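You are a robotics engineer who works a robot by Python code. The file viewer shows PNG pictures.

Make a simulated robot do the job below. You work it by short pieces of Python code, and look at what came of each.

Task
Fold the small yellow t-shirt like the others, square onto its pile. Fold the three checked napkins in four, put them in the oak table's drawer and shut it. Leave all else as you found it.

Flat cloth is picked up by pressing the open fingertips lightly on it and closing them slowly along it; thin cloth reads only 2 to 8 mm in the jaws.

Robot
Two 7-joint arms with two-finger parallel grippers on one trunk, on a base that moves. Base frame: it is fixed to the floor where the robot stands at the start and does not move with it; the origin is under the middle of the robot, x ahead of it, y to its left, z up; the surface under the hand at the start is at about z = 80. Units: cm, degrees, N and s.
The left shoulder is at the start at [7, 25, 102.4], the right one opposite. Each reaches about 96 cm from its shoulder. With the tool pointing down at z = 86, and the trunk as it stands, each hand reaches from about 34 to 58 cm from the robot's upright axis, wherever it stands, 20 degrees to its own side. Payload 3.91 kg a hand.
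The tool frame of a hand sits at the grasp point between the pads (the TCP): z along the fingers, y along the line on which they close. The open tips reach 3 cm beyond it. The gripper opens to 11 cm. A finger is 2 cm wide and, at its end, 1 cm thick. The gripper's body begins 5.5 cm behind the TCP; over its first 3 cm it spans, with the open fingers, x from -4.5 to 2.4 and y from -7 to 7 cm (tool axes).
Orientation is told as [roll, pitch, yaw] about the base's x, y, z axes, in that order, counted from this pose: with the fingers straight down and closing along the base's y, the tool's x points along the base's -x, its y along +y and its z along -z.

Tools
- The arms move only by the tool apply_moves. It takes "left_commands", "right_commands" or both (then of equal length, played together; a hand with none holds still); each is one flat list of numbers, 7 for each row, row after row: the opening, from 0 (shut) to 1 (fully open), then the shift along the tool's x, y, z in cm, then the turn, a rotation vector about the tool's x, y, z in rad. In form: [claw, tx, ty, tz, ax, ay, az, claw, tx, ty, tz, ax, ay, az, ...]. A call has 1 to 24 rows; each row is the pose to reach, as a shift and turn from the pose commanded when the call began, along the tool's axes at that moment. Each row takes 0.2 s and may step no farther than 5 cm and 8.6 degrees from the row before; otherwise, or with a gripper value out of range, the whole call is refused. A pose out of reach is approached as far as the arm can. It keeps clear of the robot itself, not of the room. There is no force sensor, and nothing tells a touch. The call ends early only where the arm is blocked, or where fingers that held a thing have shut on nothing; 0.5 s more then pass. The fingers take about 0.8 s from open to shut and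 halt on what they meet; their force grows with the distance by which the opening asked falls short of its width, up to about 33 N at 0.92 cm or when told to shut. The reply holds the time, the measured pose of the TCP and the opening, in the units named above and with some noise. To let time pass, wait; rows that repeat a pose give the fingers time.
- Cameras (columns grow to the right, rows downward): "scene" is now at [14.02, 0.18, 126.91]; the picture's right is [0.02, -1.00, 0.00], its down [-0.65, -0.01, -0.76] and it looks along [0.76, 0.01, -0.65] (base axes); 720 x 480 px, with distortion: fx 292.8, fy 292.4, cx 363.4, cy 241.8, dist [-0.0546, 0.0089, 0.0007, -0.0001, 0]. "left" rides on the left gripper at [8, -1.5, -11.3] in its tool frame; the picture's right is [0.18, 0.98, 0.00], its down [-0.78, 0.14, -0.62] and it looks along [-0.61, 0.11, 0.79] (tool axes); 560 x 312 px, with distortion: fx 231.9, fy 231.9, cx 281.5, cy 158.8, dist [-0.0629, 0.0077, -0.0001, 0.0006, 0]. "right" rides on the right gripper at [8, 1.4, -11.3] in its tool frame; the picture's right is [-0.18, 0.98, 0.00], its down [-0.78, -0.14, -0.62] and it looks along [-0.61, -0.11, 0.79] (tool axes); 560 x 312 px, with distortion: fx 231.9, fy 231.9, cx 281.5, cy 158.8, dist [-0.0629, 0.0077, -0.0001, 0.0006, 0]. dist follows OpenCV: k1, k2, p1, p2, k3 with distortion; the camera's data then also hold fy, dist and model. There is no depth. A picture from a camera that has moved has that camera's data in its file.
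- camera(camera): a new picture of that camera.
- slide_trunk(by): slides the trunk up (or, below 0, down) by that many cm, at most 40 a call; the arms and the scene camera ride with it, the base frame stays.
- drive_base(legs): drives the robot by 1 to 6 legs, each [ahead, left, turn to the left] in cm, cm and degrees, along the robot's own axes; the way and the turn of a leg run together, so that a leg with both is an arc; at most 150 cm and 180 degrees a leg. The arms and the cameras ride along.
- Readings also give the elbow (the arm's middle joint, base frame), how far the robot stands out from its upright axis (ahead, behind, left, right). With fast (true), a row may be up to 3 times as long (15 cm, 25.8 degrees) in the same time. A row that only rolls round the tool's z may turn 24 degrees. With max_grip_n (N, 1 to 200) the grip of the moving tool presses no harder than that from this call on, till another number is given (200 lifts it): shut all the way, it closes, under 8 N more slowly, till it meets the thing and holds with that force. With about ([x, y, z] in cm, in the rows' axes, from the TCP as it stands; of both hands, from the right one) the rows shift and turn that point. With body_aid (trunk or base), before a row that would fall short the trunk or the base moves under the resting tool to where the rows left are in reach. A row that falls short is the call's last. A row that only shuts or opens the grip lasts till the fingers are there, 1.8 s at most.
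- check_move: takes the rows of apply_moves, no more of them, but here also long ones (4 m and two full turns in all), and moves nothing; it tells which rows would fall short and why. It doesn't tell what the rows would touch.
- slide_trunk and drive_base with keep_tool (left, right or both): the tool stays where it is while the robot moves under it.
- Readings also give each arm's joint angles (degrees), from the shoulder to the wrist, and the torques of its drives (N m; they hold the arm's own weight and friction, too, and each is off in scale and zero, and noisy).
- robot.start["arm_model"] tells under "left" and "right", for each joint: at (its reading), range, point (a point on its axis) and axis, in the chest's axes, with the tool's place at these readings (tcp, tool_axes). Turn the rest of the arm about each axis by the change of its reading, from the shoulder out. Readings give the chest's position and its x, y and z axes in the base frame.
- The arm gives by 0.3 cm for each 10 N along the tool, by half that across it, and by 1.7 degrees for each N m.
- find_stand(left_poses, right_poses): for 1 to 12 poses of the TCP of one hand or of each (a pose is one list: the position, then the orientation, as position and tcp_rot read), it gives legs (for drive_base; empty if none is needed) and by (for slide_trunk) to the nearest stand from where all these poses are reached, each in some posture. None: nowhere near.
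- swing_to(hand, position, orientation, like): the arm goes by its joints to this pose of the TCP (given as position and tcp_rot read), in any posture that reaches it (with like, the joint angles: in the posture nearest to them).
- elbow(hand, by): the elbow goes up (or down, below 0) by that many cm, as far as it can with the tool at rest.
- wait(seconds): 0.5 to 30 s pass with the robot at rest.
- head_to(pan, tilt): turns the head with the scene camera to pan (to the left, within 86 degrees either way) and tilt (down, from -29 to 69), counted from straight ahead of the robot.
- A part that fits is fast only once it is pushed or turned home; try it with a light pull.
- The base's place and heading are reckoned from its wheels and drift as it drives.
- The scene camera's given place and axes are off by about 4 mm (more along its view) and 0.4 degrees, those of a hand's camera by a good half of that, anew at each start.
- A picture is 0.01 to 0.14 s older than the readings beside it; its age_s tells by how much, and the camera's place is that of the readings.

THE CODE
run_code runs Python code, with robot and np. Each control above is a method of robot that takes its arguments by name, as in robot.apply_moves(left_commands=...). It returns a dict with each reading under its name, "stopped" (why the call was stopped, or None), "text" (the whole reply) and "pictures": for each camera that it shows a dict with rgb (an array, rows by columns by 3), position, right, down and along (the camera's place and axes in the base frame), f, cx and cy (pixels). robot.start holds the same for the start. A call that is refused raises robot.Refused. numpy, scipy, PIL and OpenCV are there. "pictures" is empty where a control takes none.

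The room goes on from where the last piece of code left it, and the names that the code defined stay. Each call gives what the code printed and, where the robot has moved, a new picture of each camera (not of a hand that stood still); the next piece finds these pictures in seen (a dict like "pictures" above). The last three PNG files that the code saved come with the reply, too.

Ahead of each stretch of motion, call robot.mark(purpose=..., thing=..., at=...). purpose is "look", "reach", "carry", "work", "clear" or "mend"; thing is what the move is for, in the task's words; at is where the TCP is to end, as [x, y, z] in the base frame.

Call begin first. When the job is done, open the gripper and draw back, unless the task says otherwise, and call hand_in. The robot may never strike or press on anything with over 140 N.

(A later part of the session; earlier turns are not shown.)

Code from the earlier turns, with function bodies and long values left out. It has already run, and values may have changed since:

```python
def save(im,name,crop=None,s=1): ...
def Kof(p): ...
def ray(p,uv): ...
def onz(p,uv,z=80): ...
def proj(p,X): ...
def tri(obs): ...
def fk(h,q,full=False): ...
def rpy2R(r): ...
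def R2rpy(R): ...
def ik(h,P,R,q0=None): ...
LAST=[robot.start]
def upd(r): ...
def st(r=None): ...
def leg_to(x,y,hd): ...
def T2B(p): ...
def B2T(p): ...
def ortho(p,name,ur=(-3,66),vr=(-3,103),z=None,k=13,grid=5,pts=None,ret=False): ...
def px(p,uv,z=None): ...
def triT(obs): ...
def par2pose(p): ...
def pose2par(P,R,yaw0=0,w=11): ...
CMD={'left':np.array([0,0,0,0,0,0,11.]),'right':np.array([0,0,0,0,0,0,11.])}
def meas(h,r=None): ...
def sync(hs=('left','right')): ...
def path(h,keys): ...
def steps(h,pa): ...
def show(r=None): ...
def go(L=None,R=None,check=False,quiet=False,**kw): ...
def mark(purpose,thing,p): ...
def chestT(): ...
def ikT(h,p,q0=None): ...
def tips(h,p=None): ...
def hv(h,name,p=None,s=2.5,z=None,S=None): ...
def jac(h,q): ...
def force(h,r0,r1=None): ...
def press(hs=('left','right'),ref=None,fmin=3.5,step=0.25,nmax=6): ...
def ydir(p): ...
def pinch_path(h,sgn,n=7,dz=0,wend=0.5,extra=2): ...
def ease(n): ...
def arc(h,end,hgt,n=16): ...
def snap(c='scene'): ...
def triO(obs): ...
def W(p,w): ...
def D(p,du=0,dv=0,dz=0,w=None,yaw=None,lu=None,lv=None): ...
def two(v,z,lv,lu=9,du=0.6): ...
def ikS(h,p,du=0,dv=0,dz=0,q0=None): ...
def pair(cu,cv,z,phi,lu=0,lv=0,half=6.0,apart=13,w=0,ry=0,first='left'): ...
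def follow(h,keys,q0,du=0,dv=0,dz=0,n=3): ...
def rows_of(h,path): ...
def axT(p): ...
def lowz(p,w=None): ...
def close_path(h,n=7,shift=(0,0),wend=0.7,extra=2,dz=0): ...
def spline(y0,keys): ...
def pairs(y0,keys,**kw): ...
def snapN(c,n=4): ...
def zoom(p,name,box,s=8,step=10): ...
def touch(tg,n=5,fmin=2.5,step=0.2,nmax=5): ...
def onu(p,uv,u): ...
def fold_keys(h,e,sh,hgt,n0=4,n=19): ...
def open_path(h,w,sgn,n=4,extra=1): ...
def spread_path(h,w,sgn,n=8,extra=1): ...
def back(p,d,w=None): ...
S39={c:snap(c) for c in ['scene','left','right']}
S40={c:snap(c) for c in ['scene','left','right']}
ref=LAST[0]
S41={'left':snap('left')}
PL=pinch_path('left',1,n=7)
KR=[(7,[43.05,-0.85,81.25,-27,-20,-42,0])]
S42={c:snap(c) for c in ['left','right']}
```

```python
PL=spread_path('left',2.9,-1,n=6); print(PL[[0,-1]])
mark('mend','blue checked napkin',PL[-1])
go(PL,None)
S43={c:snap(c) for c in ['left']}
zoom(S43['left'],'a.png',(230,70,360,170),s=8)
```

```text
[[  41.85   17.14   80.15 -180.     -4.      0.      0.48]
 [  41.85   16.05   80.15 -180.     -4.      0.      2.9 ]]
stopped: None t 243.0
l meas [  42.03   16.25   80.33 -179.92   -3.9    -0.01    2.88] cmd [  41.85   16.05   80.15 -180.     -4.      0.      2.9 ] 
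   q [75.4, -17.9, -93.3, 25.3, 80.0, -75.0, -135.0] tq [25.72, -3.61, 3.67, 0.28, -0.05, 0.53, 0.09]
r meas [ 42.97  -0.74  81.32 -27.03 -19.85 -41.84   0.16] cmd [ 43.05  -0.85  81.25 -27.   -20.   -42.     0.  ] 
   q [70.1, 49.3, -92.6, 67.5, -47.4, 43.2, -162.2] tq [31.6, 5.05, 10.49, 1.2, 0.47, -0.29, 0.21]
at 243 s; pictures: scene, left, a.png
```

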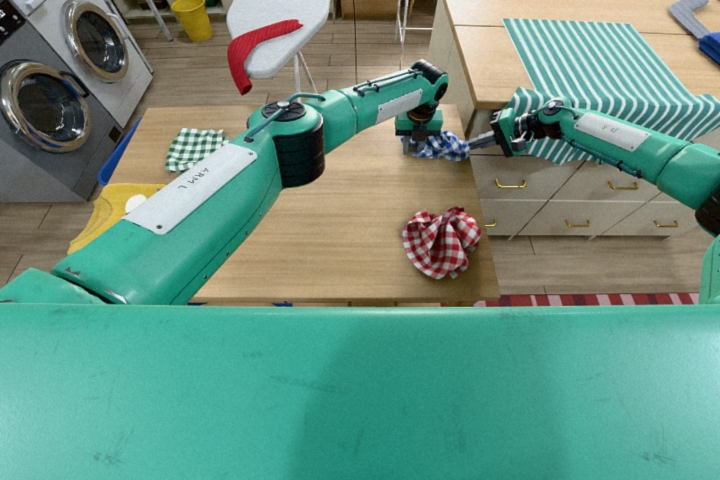

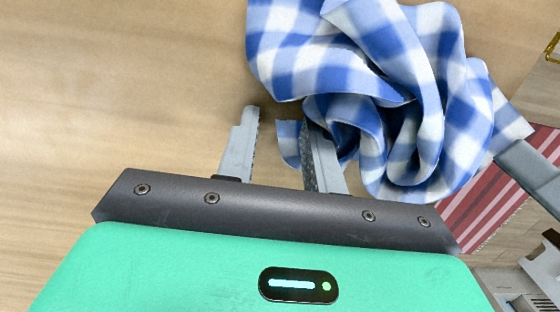

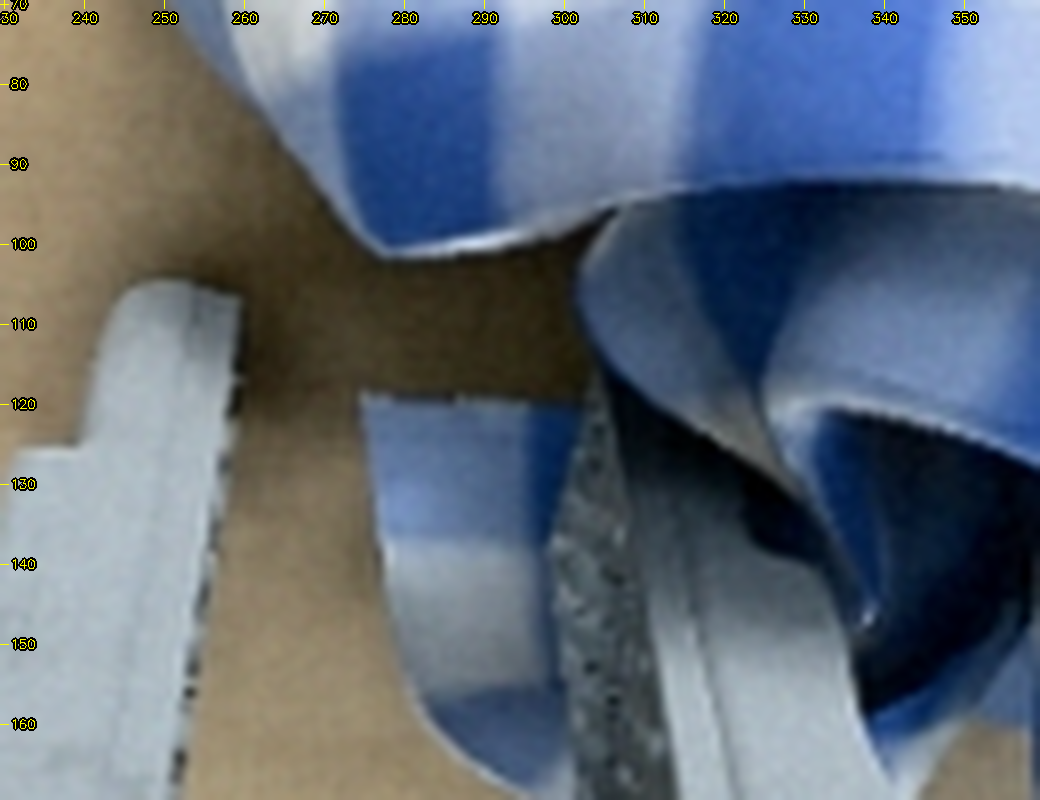

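```python
c=CMD['left'].copy()
# inner pad now at v = c[1]-1.45
vin=c[1]-1.45
a1=np.array([41.85,vin+1.2,80.75,-180,-4,3,2.3]); a2=np.array([41.85,vin+0.45,80.75,-180,-4,6,1.2]); a3=D(a2,dz=-0.55)
mark('mend','blue checked napkin',a3)
go([(2,a1),(5,a2)],None,quiet=True)
ref=LAST[0]
go([(2,a3)],None,quiet=True); print(meas('left'),force('left',ref))
if force('left',ref)[2]<3: press(['left'],ref=ref,fmin=3,step=0.15,nmax=3)
S44={c:snap(c) for c in ['left']}
zoom(S44['left'],'a.png',(230,70,360,170),s=8)
```

```text
[  41.95   15.2    80.49 -179.84   -4.12    6.08    1.02] [-0.99 -0.44  5.61]
at 245 s; pictures: scene, left, a.png
```

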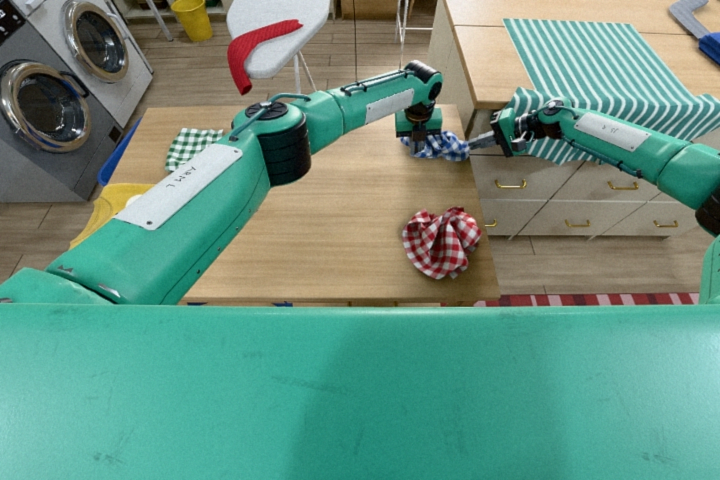

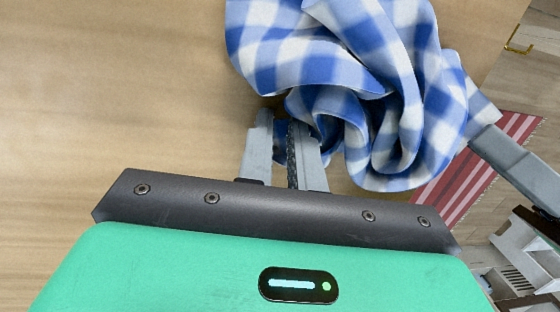

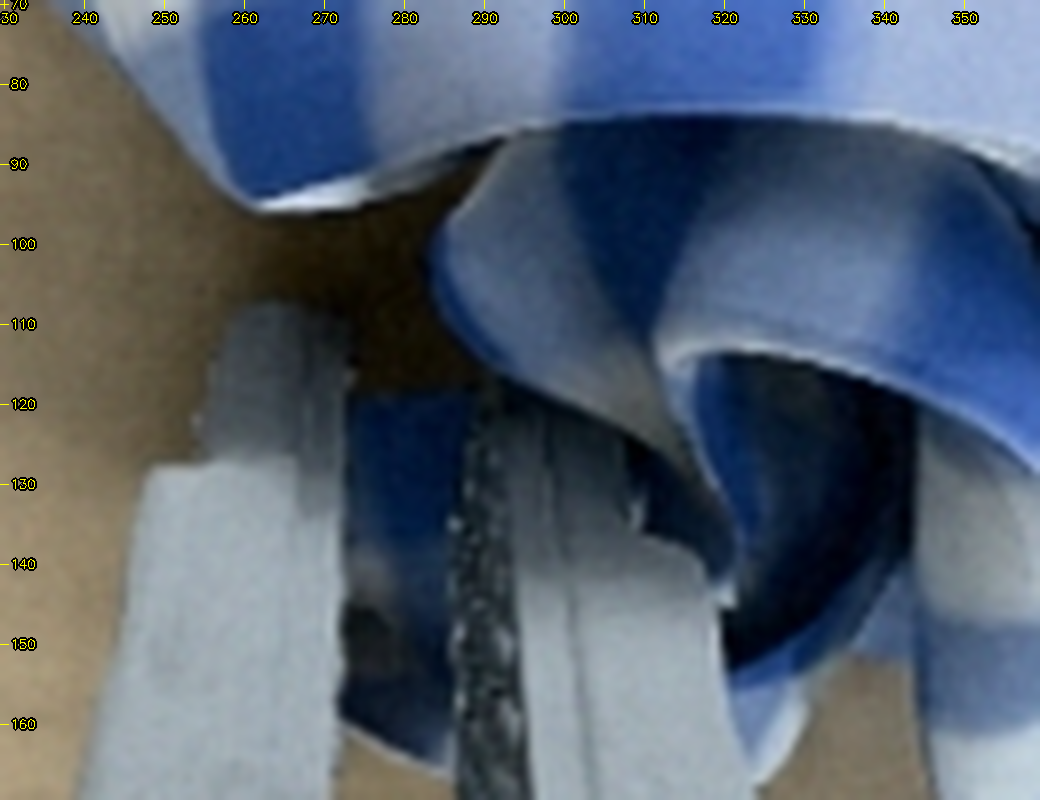

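```python
PL=spread_path('left',3.1,-1,n=5,extra=0); e=PL[-1].copy(); e[5]=0.5; e[2]=80.15
PL=np.vstack([PL,(PL[-1]+e)/2,e]); print(PL[:,[1,2,5,6]])
go(PL,None,quiet=True); print(meas('left'),force('left',ref))
S45={c:snap(c) for c in ['left']}
zoom(S45['left'],'a.png',(230,70,360,170),s=8)
```

```text
[[14.77 80.23  6.    1.58]
 [14.58 80.25  6.    1.96]
 [14.39 80.27  6.    2.34]
 [14.2  80.29  6.    2.72]
 [14.11 80.3   6.    3.1 ]
 [14.11 80.22  3.25  3.1 ]
 [14.11 80.15  0.5   3.1 ]]
[  41.9    14.26   80.35 -179.94   -4.2     0.39    3.14] [ 0.17 -0.6   6.33]
at 247 s; pictures: scene, left, a.png
```

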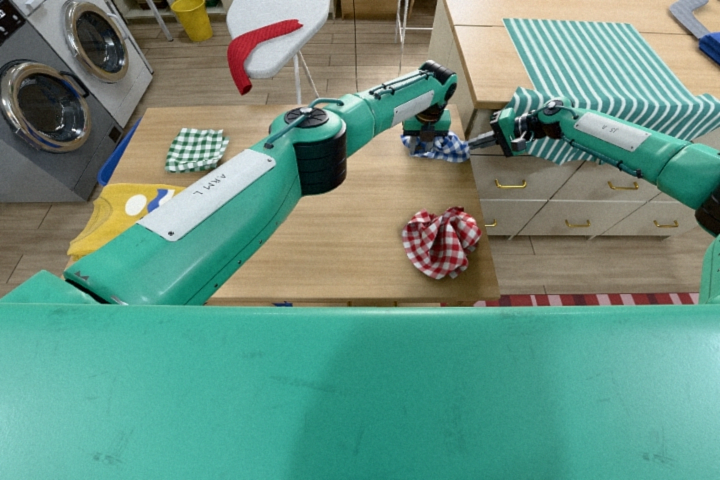

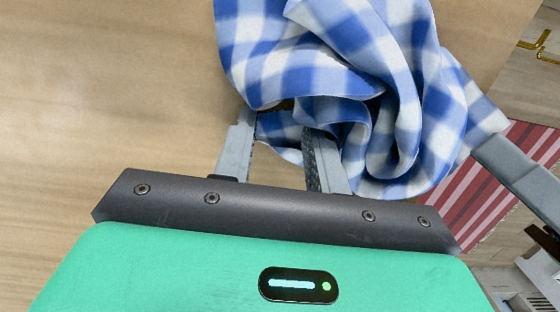

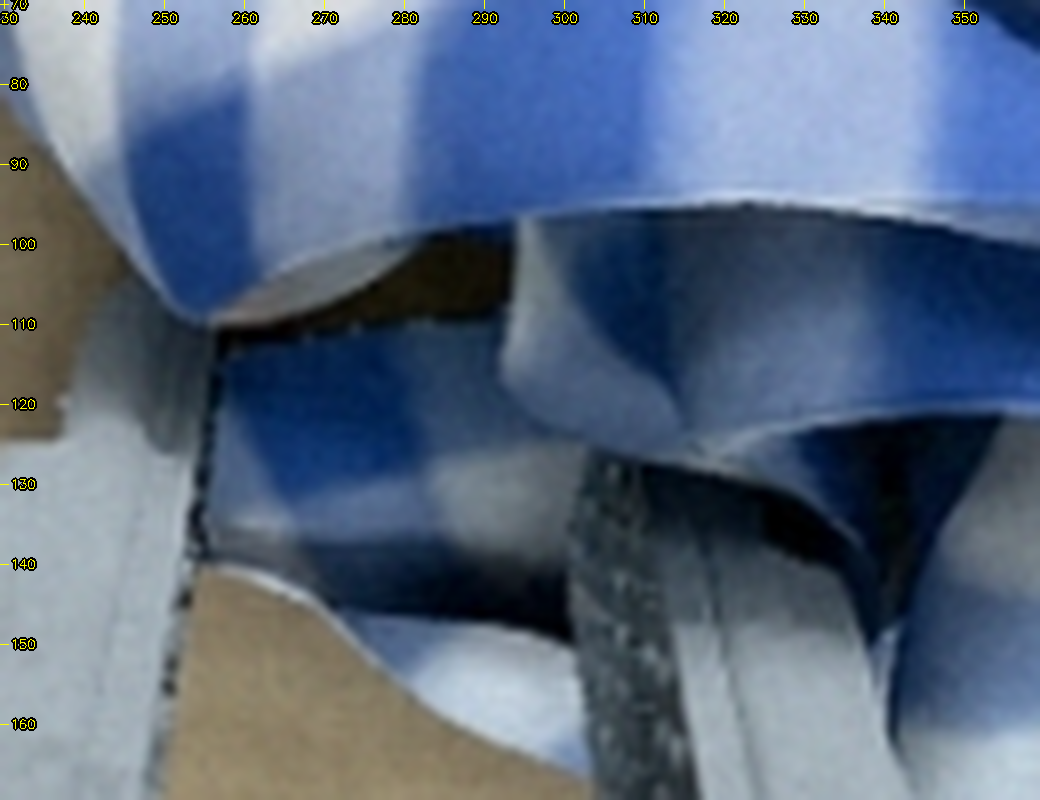

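```python
PL=pinch_path('left',-1,n=7); print(PL[[0,-1]])
mark('work','blue checked napkin',PL[-1])
go(PL,None)
S46={c:snap(c) for c in ['left']}
zoom(S46['left'],'a.png',(230,70,360,170),s=8)
```

```text
[[  41.85   14.33   80.15 -180.     -4.      0.5     2.66]
 [  41.85   15.41   80.15 -180.     -4.      0.5     0.  ]]
stopped: None t 249.6
l meas [  41.97   15.5    80.34 -179.94   -4.      0.49    0.  ] cmd [  41.85   15.41   80.15 -180.     -4.      0.5     0.  ] 
   q [75.0, -19.1, -91.8, 23.8, 78.7, -74.9, -135.5] tq [26.36, -2.15, 3.77, 0.25, -0.25, 0.25, 0.07]
r meas [ 42.97  -0.74  81.31 -27.03 -19.85 -41.84   0.16] cmd [ 43.05  -0.85  81.25 -27.   -20.   -42.     0.  ] 
   q [70.1, 49.4, -92.6, 67.5, -47.5, 43.1, -162.2] tq [32.13, 6.89, 10.71, 1.73, 0.51, -0.25, 0.19]
at 250 s; pictures: scene, left, a.png
```

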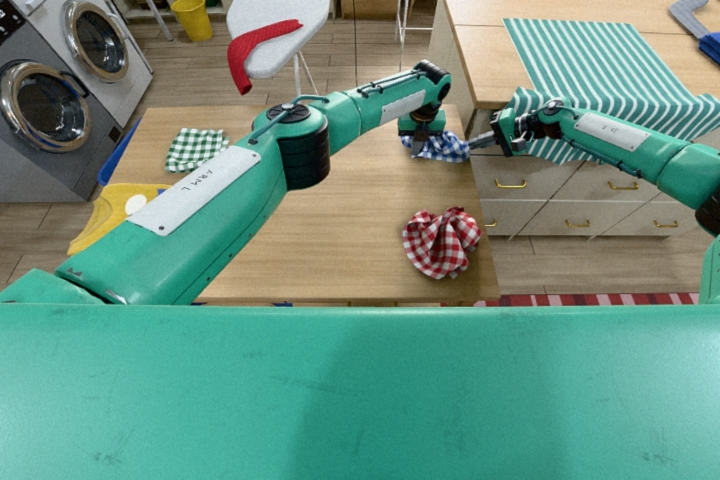

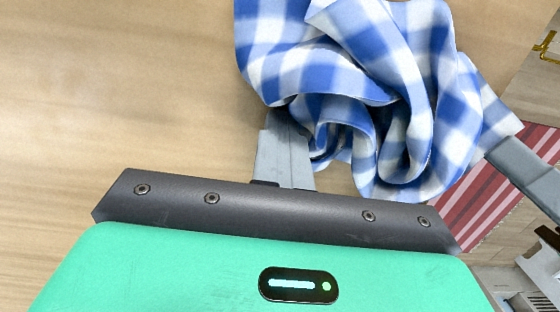

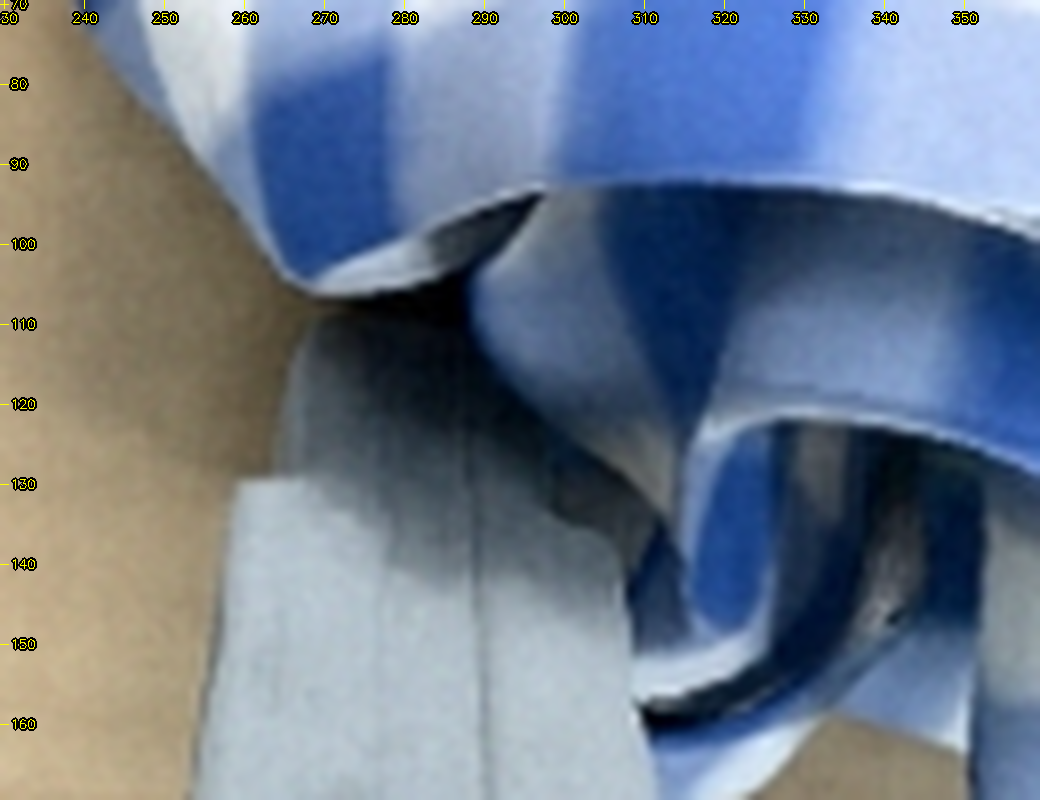

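```python
e=np.array([39.5,24.3,80.1,-90,0,0,0]); KL=[(12,e)]
go(KL,None,check=True)
mark('mend','blue checked napkin',e)
go(KL,None); 
S47={c:snap(c) for c in ['scene','left','right']}
hv('left','l.png',S=S47); zoom(S47['scene'],'a.png',(360,100,500,185),s=9)
```

```text
{'left': array([ 1.1, 11.2])} every row is in reach
stopped: None t 252.3
l meas [ 39.6   24.43  80.26 -90.12  -0.2    0.2    0.  ] cmd [ 39.5  24.3  80.1 -90.    0.    0.    0. ] 
   q [72.8, -0.5, -86.3, 50.6, 74.0, -81.5, -38.5] tq [28.01, -1.73, 7.44, 0.83, -0.24, 0.09, 0.02]
r meas [ 42.98  -0.74  81.31 -27.03 -19.85 -41.84   0.16] cmd [ 43.05  -0.85  81.25 -27.   -20.   -42.     0.  ] 
   q [70.1, 49.4, -92.6, 67.5, -47.4, 43.2, -162.2] tq [32.21, 7.41, 10.65, 1.68, 0.39, -0.46, 0.26]
at 253 s; pictures: scene, left, l.png, a.png
```

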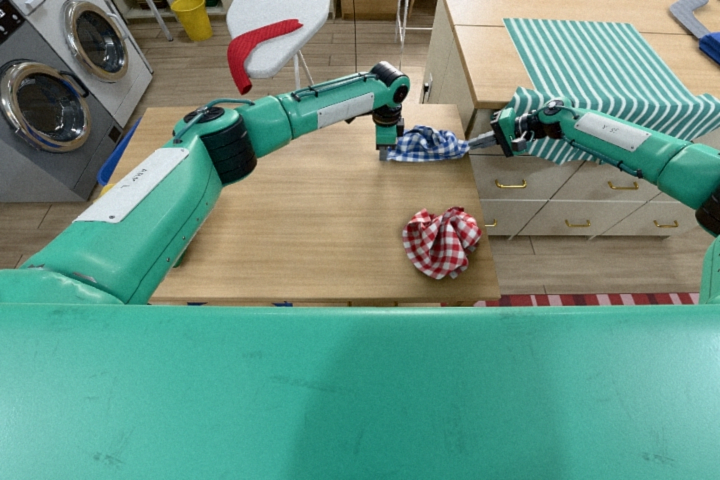

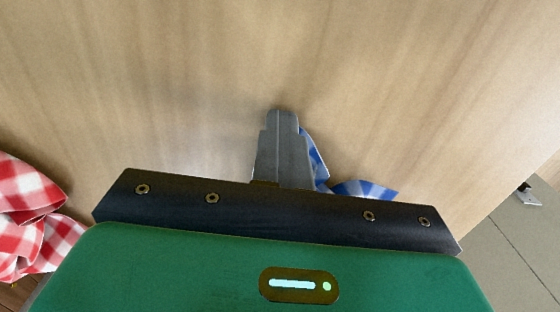

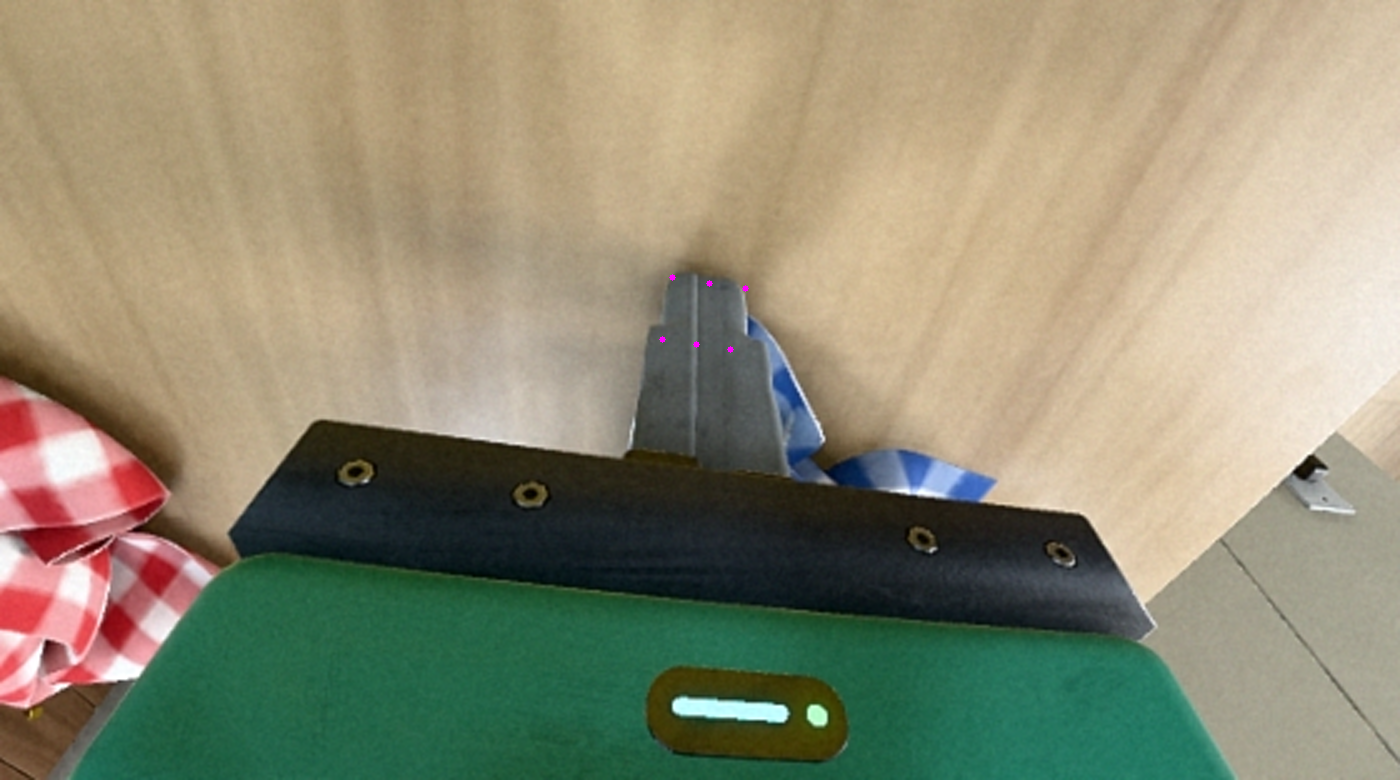

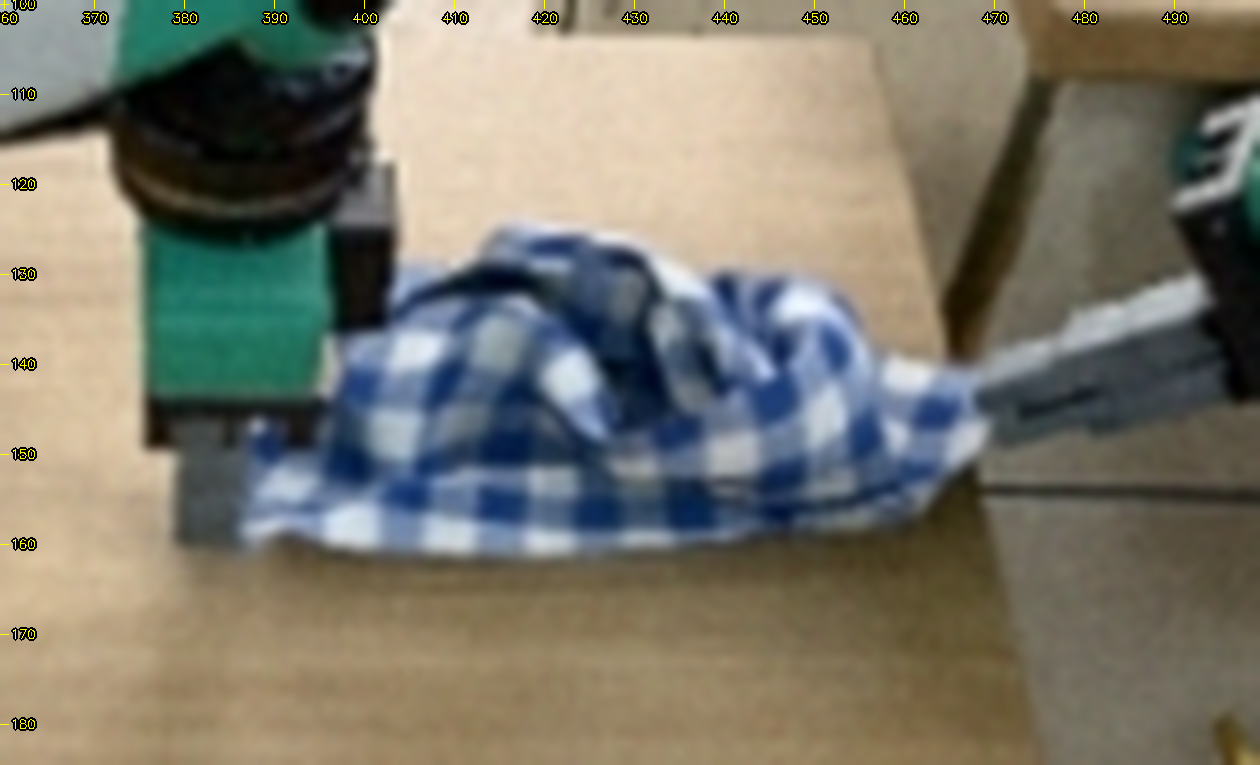

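```python
e=np.array([39.8,23.8,82.6,-90,0,0,3.4]); KL=[(2,[39.5,24.3,81.2,-90,0,0,0]),(6,e)]
mark('reach','blue checked napkin',e)
go(KL,None,quiet=True)
S48={c:snap(c) for c in ['scene','left']}
hv('left','l.png',S=S48); zoom(S48['scene'],'a.png',(360,100,500,185),s=9); zoom(S48['left'],'b.png',(230,90,360,195),s=8)
```

```text
at 254 s; pictures: scene, left, l.png, a.png, b.png
```

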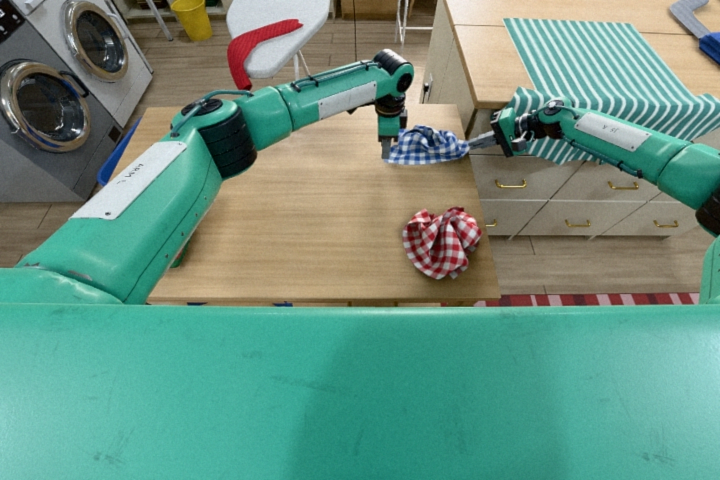

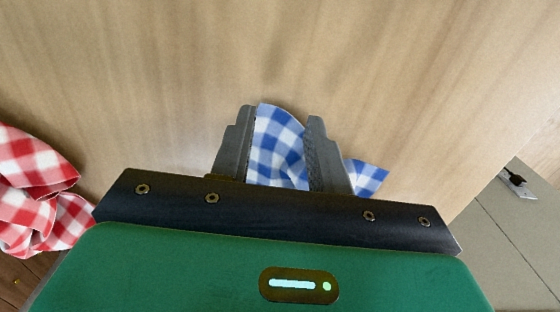

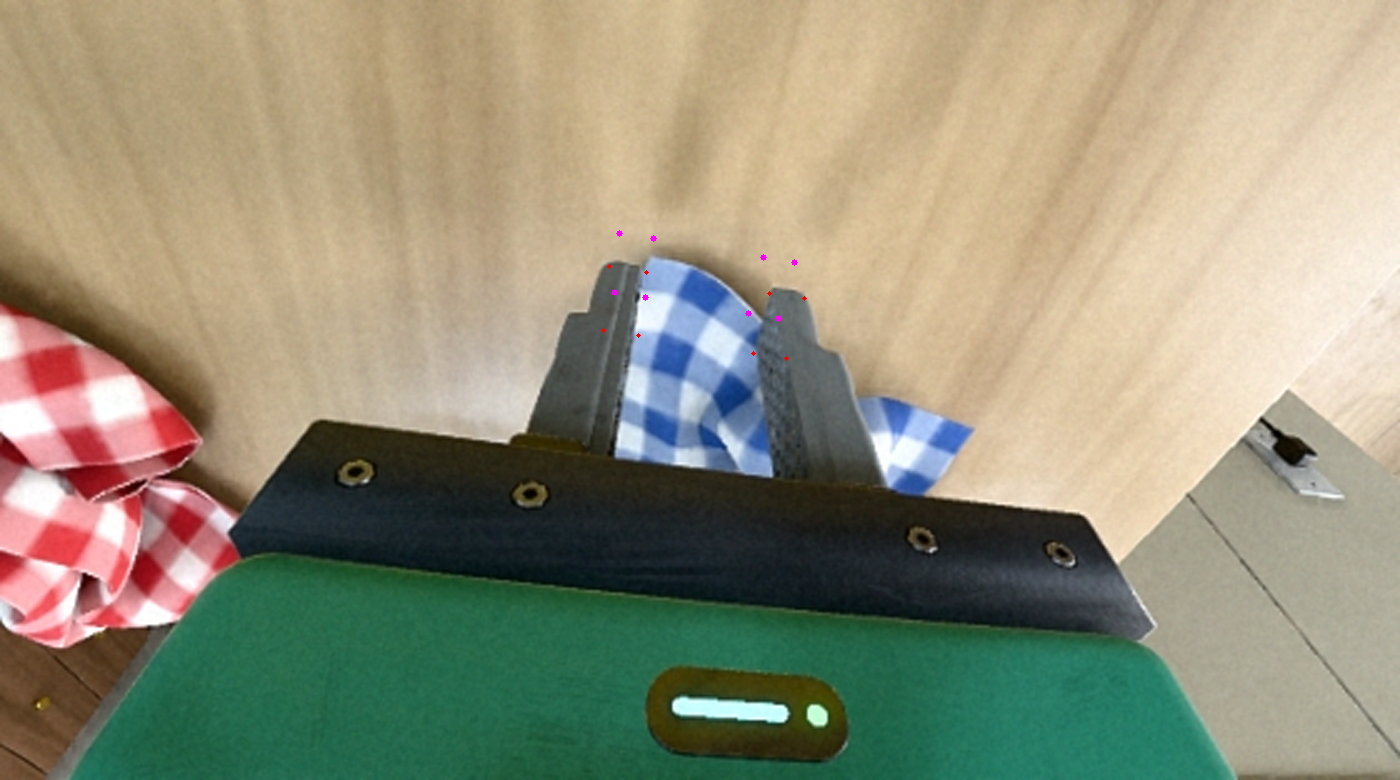

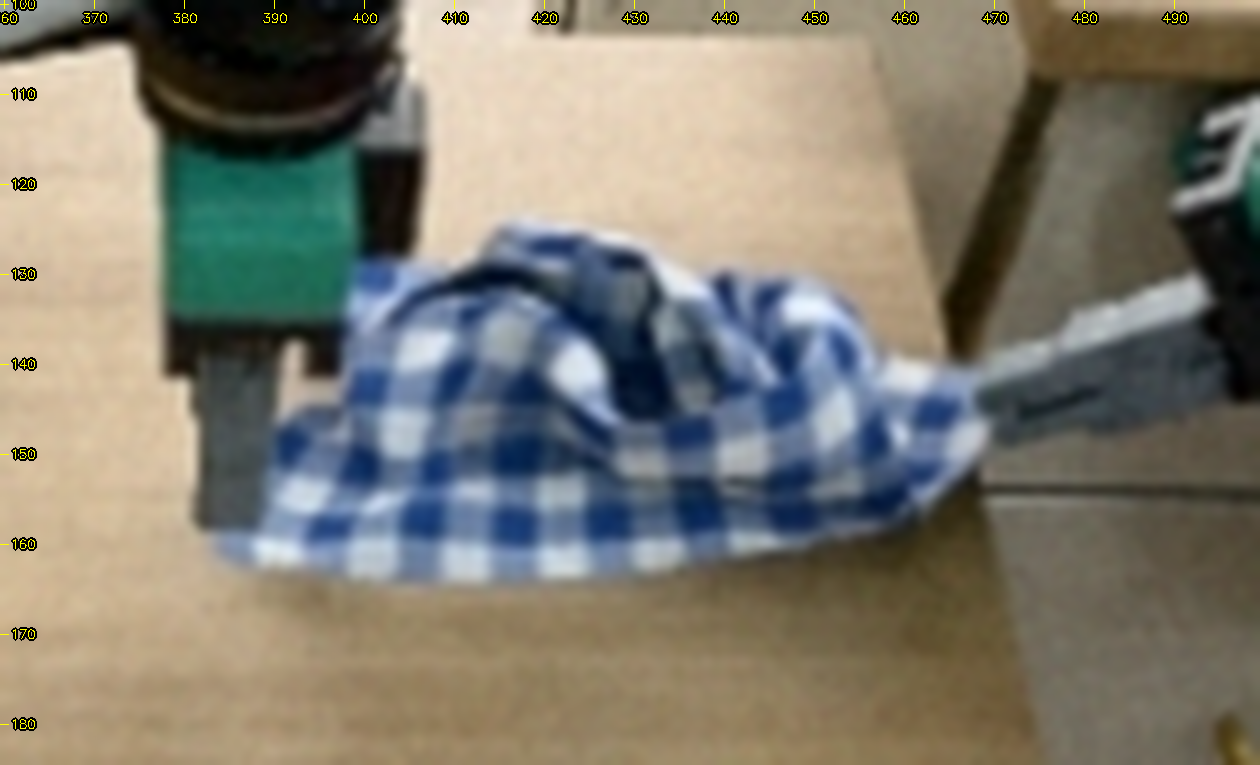

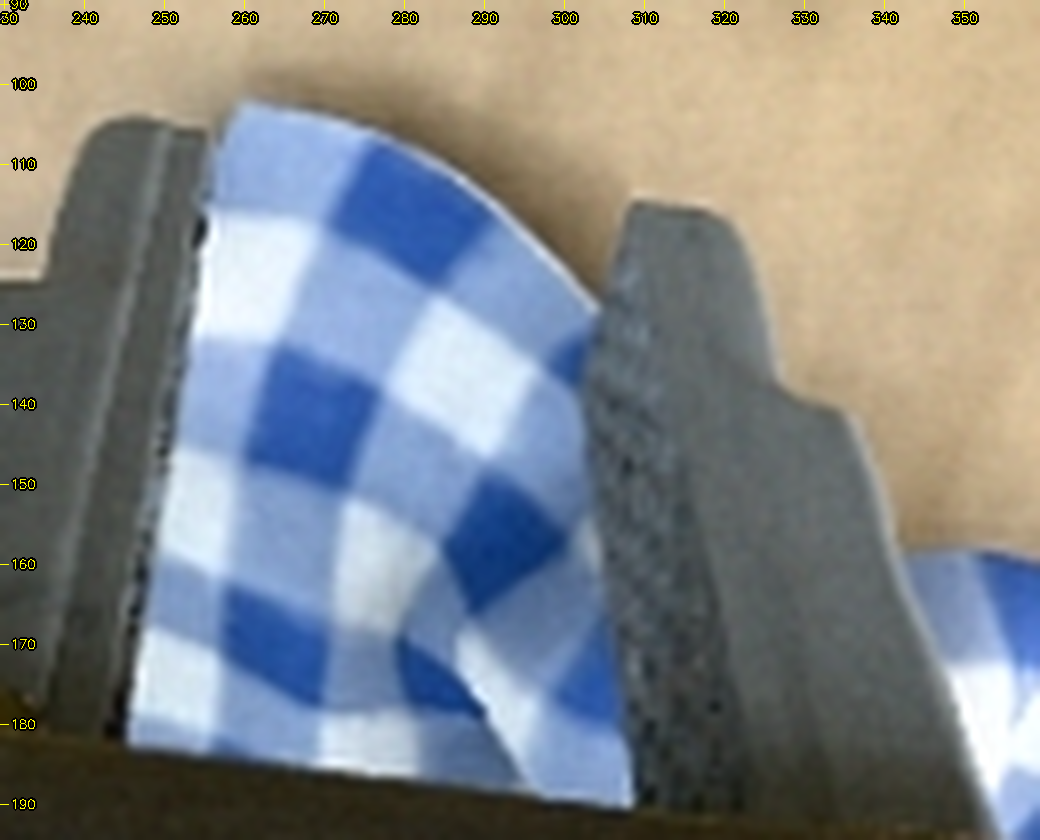

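```python
for z in (80.4,81.2): print(z,[px(S48['left'],q,z) for q in [(260,102),(276,107),(291,117),(304,129),(254,132)]])
print(triT([(S48['left'],(260,102)),(S48['scene'],(382.5,159.5))]))
e=np.array([40.4,22.35,80.12,-90,0,0,3.0])
mark('reach','blue checked napkin',e)
ref=LAST[0]
go([(3,D(e,dz=1.6)),(6,e)],None,quiet=True); print(meas('left'),force('left',ref))
if force('left',ref)[2]<3: press(['left'],ref=ref,fmin=3,step=0.15,nmax=3)
S49={c:snap(c) for c in ['left']}; zoom(S49['left'],'b.png',(230,90,360,195),s=8)
```

```text
80.4 [array([38.13, 24.45, 80.4 ]), array([39.39, 24.26, 80.4 ]), array([40.7 , 23.62, 80.4 ]), array([41.97, 22.73, 80.4 ]), array([37.96, 21.72, 80.4 ])]
81.2 [array([38.14, 24.82, 81.2 ]), array([39.35, 24.63, 81.2 ]), array([40.59, 24.02, 81.2 ]), array([41.8 , 23.18, 81.2 ]), array([37.99, 22.22, 81.2 ])]
(array([38.28, 24.51, 81.48]), array([0.41, 0.41]))
[ 40.47  22.52  80.24 -90.12   0.2   -0.2    3.01] [-1.57  1.05  5.83]
at 256 s; pictures: scene, left, b.png
```

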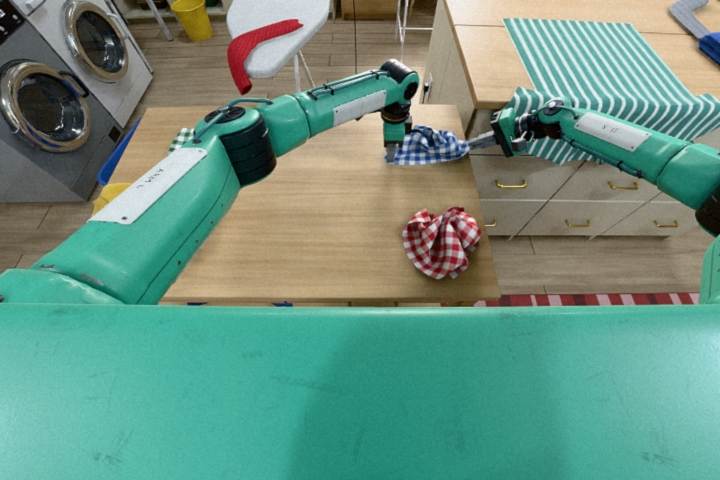

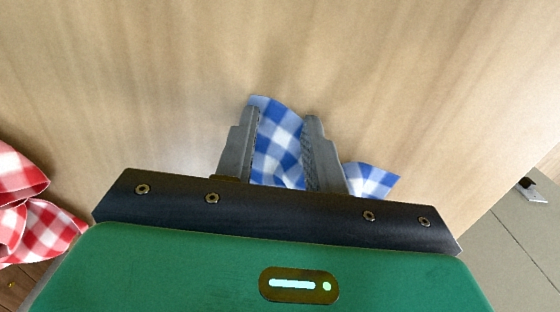

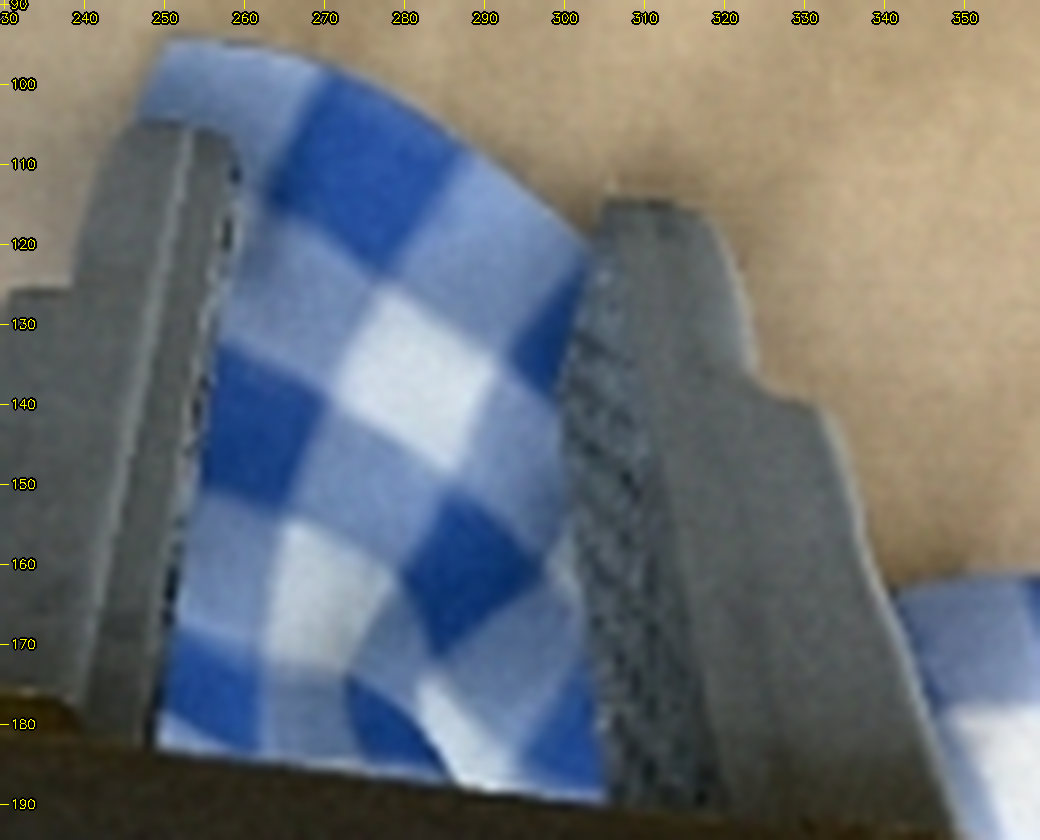

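```python
PL=pinch_path('left',0,n=7)
mark('work','blue checked napkin',PL[-1])
go(PL,None)
S50={c:snap(c) for c in ['left']}; zoom(S50['left'],'b.png',(230,80,360,185),s=8)
```

```text
stopped: None t 268.0
l meas [ 40.49  22.49  80.25 -90.22   0.1   -0.     0.19] cmd [ 40.4   22.35  80.12 -90.     0.     0.     0.  ] 
   q [72.8, -5.2, -85.2, 43.4, 73.5, -81.7, -41.4] tq [27.77, -2.39, 5.73, 1.9, -0.01, 0.2, 0.01]
r meas [ 42.98  -0.73  81.31 -27.03 -19.85 -41.84   0.16] cmd [ 43.05  -0.85  81.25 -27.   -20.   -42.     0.  ] 
   q [70.1, 49.4, -92.6, 67.5, -47.4, 43.2, -162.2] tq [32.32, 7.23, 10.72, 1.14, 0.4, -0.38, 0.25]
at 268 s; pictures: scene, left, b.png
```

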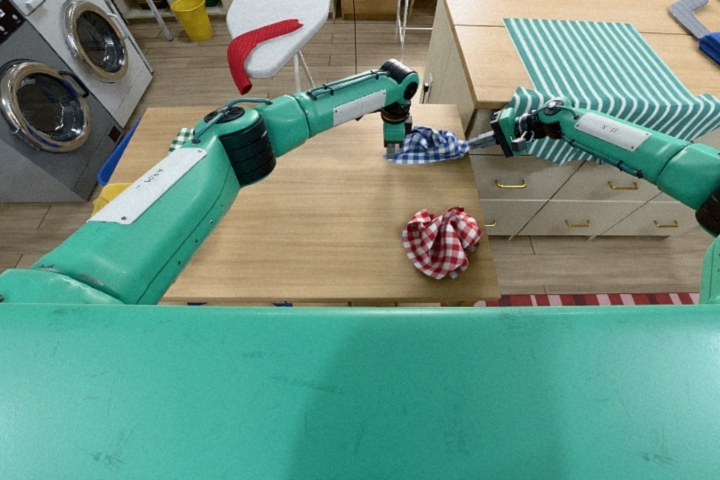

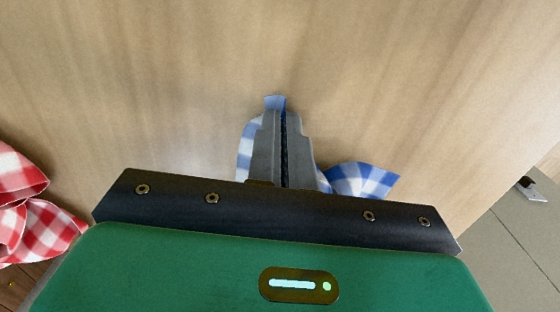

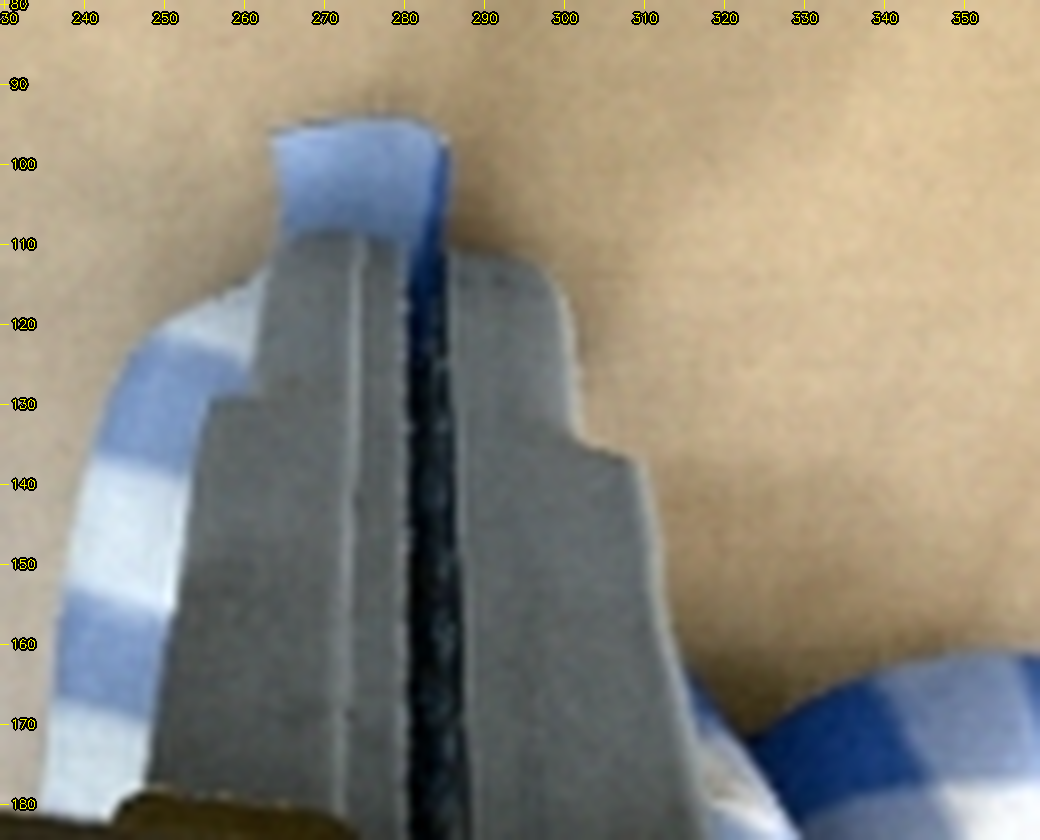

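```python
eL=np.array([38,51,113,-90,-25,0,0]); eR=np.array([38,26.2,113,-90,-25,0,0])
KL=[(7,[40,26.5,93,-90,-10,0,0]),(20,eL)]; KR=[(7,[41,2.5,93.3,-52,-21,-24,0]),(20,eR)]
PL,PR=path('left',KL),path('right',KR); print(np.linalg.norm(PL[:,:3]-PR[:,:3],axis=1))
go(KL,KR,check=True)
```

```text
[23.4  23.45 23.52 23.63 23.75 23.89 24.02 24.15 24.26 24.36 24.45 24.53 24.6  24.66 24.7  24.74 24.77 24.79 24.8  24.8 ]
{'left': array([3.3, 1.9]), 'right': array([3.3, 5.3])} every row is in reach
at 268 s; pictures: scene
```

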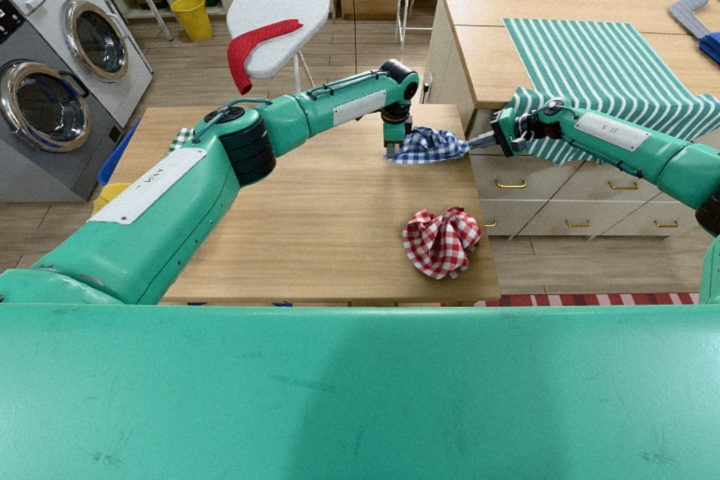

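```python
mark('carry','blue checked napkin',eL)
go(KL,KR)
S51={c:snap(c) for c in ['scene','left','right']}
zoom(S51['scene'],'a.png',(220,0,440,200),s=5)
```

```text
stopped: None t 273.3
l meas [ 38.    51.24 112.9  -90.   -25.1    0.1    0.19] cmd [ 38.  51. 113. -90. -25.   0.   0.] 
   q [94.0, 42.4, -76.0, 98.7, 74.6, -91.5, -36.0] tq [25.05, -1.25, 10.66, -1.29, -0.62, 0.58, 0.06]
r meas [ 37.98  26.32 112.92 -89.84 -25.    -0.17   0.16] cmd [ 38.   26.2 113.  -90.  -25.    0.    0. ] 
   q [123.9, 16.2, -117.1, 90.0, -80.9, 65.4, -20.1] tq [33.21, 1.19, 10.02, -2.38, -0.35, -0.21, 0.36]
at 274 s; pictures: scene, right, left, a.png
```

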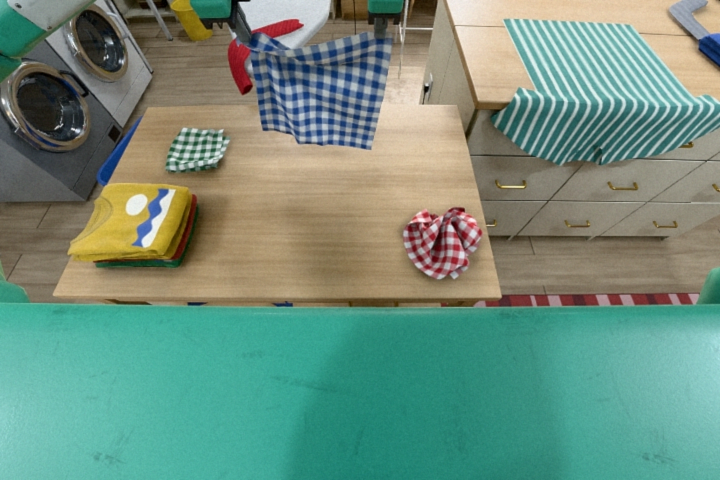

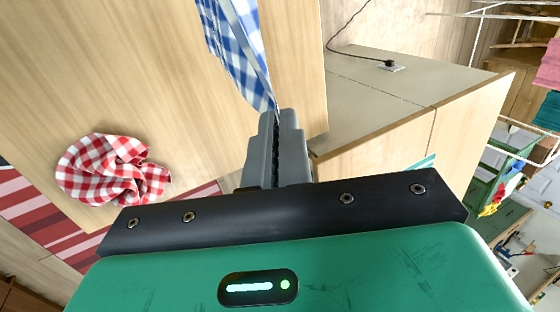

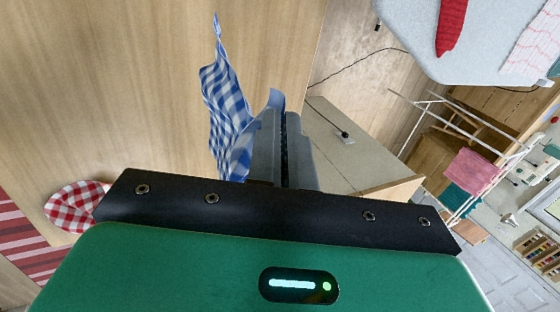

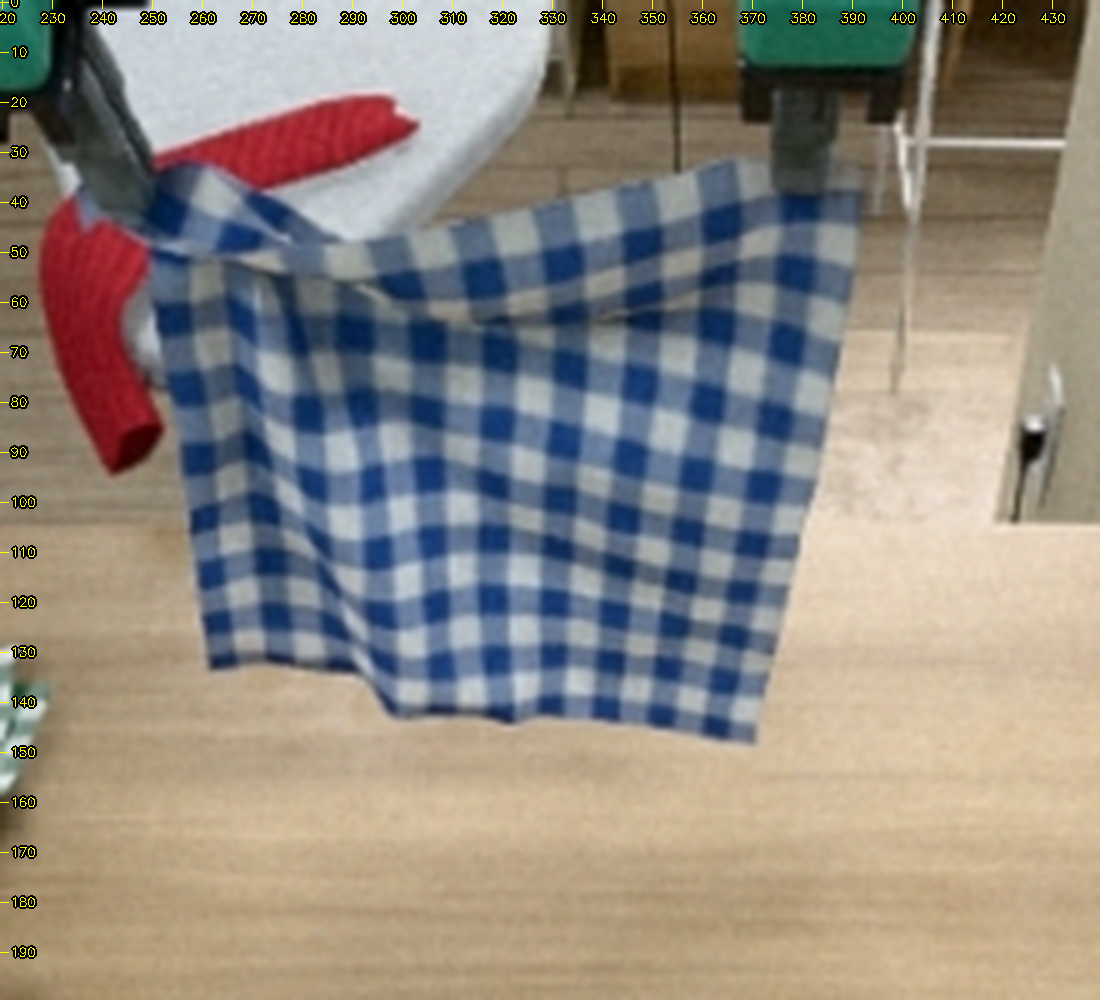

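```python
KR=[(4,[44,25.7,110,-90,-25,0,0]),(8,[39,25.7,104,-90,-25,0,0]),(16,[20,25.7,88.5,-90,-30,0,0]),(23,[9,25.7,81.8,-90,-38,0,0])]
KL=[(4,[44,51.3,107.6,-90,-25,0,0]),(8,[39.5,51.3,101.8,-90,-25,0,0]),(16,[22,51.3,87.6,-90,-20,0,0]),(23,[11.5,51.3,81.5,-90,-10,0,0])]
go(KL,KR,check=True)
```

```text
{'left': array([3.1, 1.9]), 'right': array([3.5, 1.5])} every row is in reach
at 274 s; pictures: scene
```

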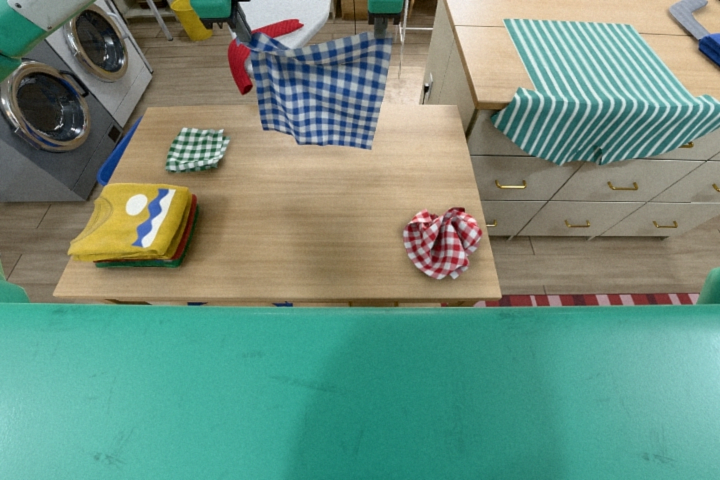

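```python
mark('carry','blue checked napkin',KR[-1][1])
go(KL,KR)
S52={c:snap(c) for c in ['scene','left','right']}
ortho(S52['scene'],'o.png',(-2,48),(12,64),80.5,20,5)
```

```text
stopped: None t 279.1
l meas [ 11.48  51.42  81.4  -89.9  -10.2    0.18   0.19] cmd [ 11.5  51.3  81.5 -90.  -10.    0.    0. ] 
   q [64.3, 56.4, -93.3, 132.0, 52.4, -79.6, -10.3] tq [14.92, 3.09, 7.7, 3.47, -0.29, 0.43, 0.06]
r meas [  8.92  25.83  81.82 -89.79 -37.8   -0.03   0.16] cmd [  9.   25.7  81.8 -90.  -38.    0.    0. ] 
   q [95.3, -0.5, -136.5, 132.3, -144.3, 85.0, 59.6] tq [26.1, 1.16, 7.23, 3.1, -0.32, 0.61, 0.17]
at 279 s; pictures: scene, right, left, o.png
```

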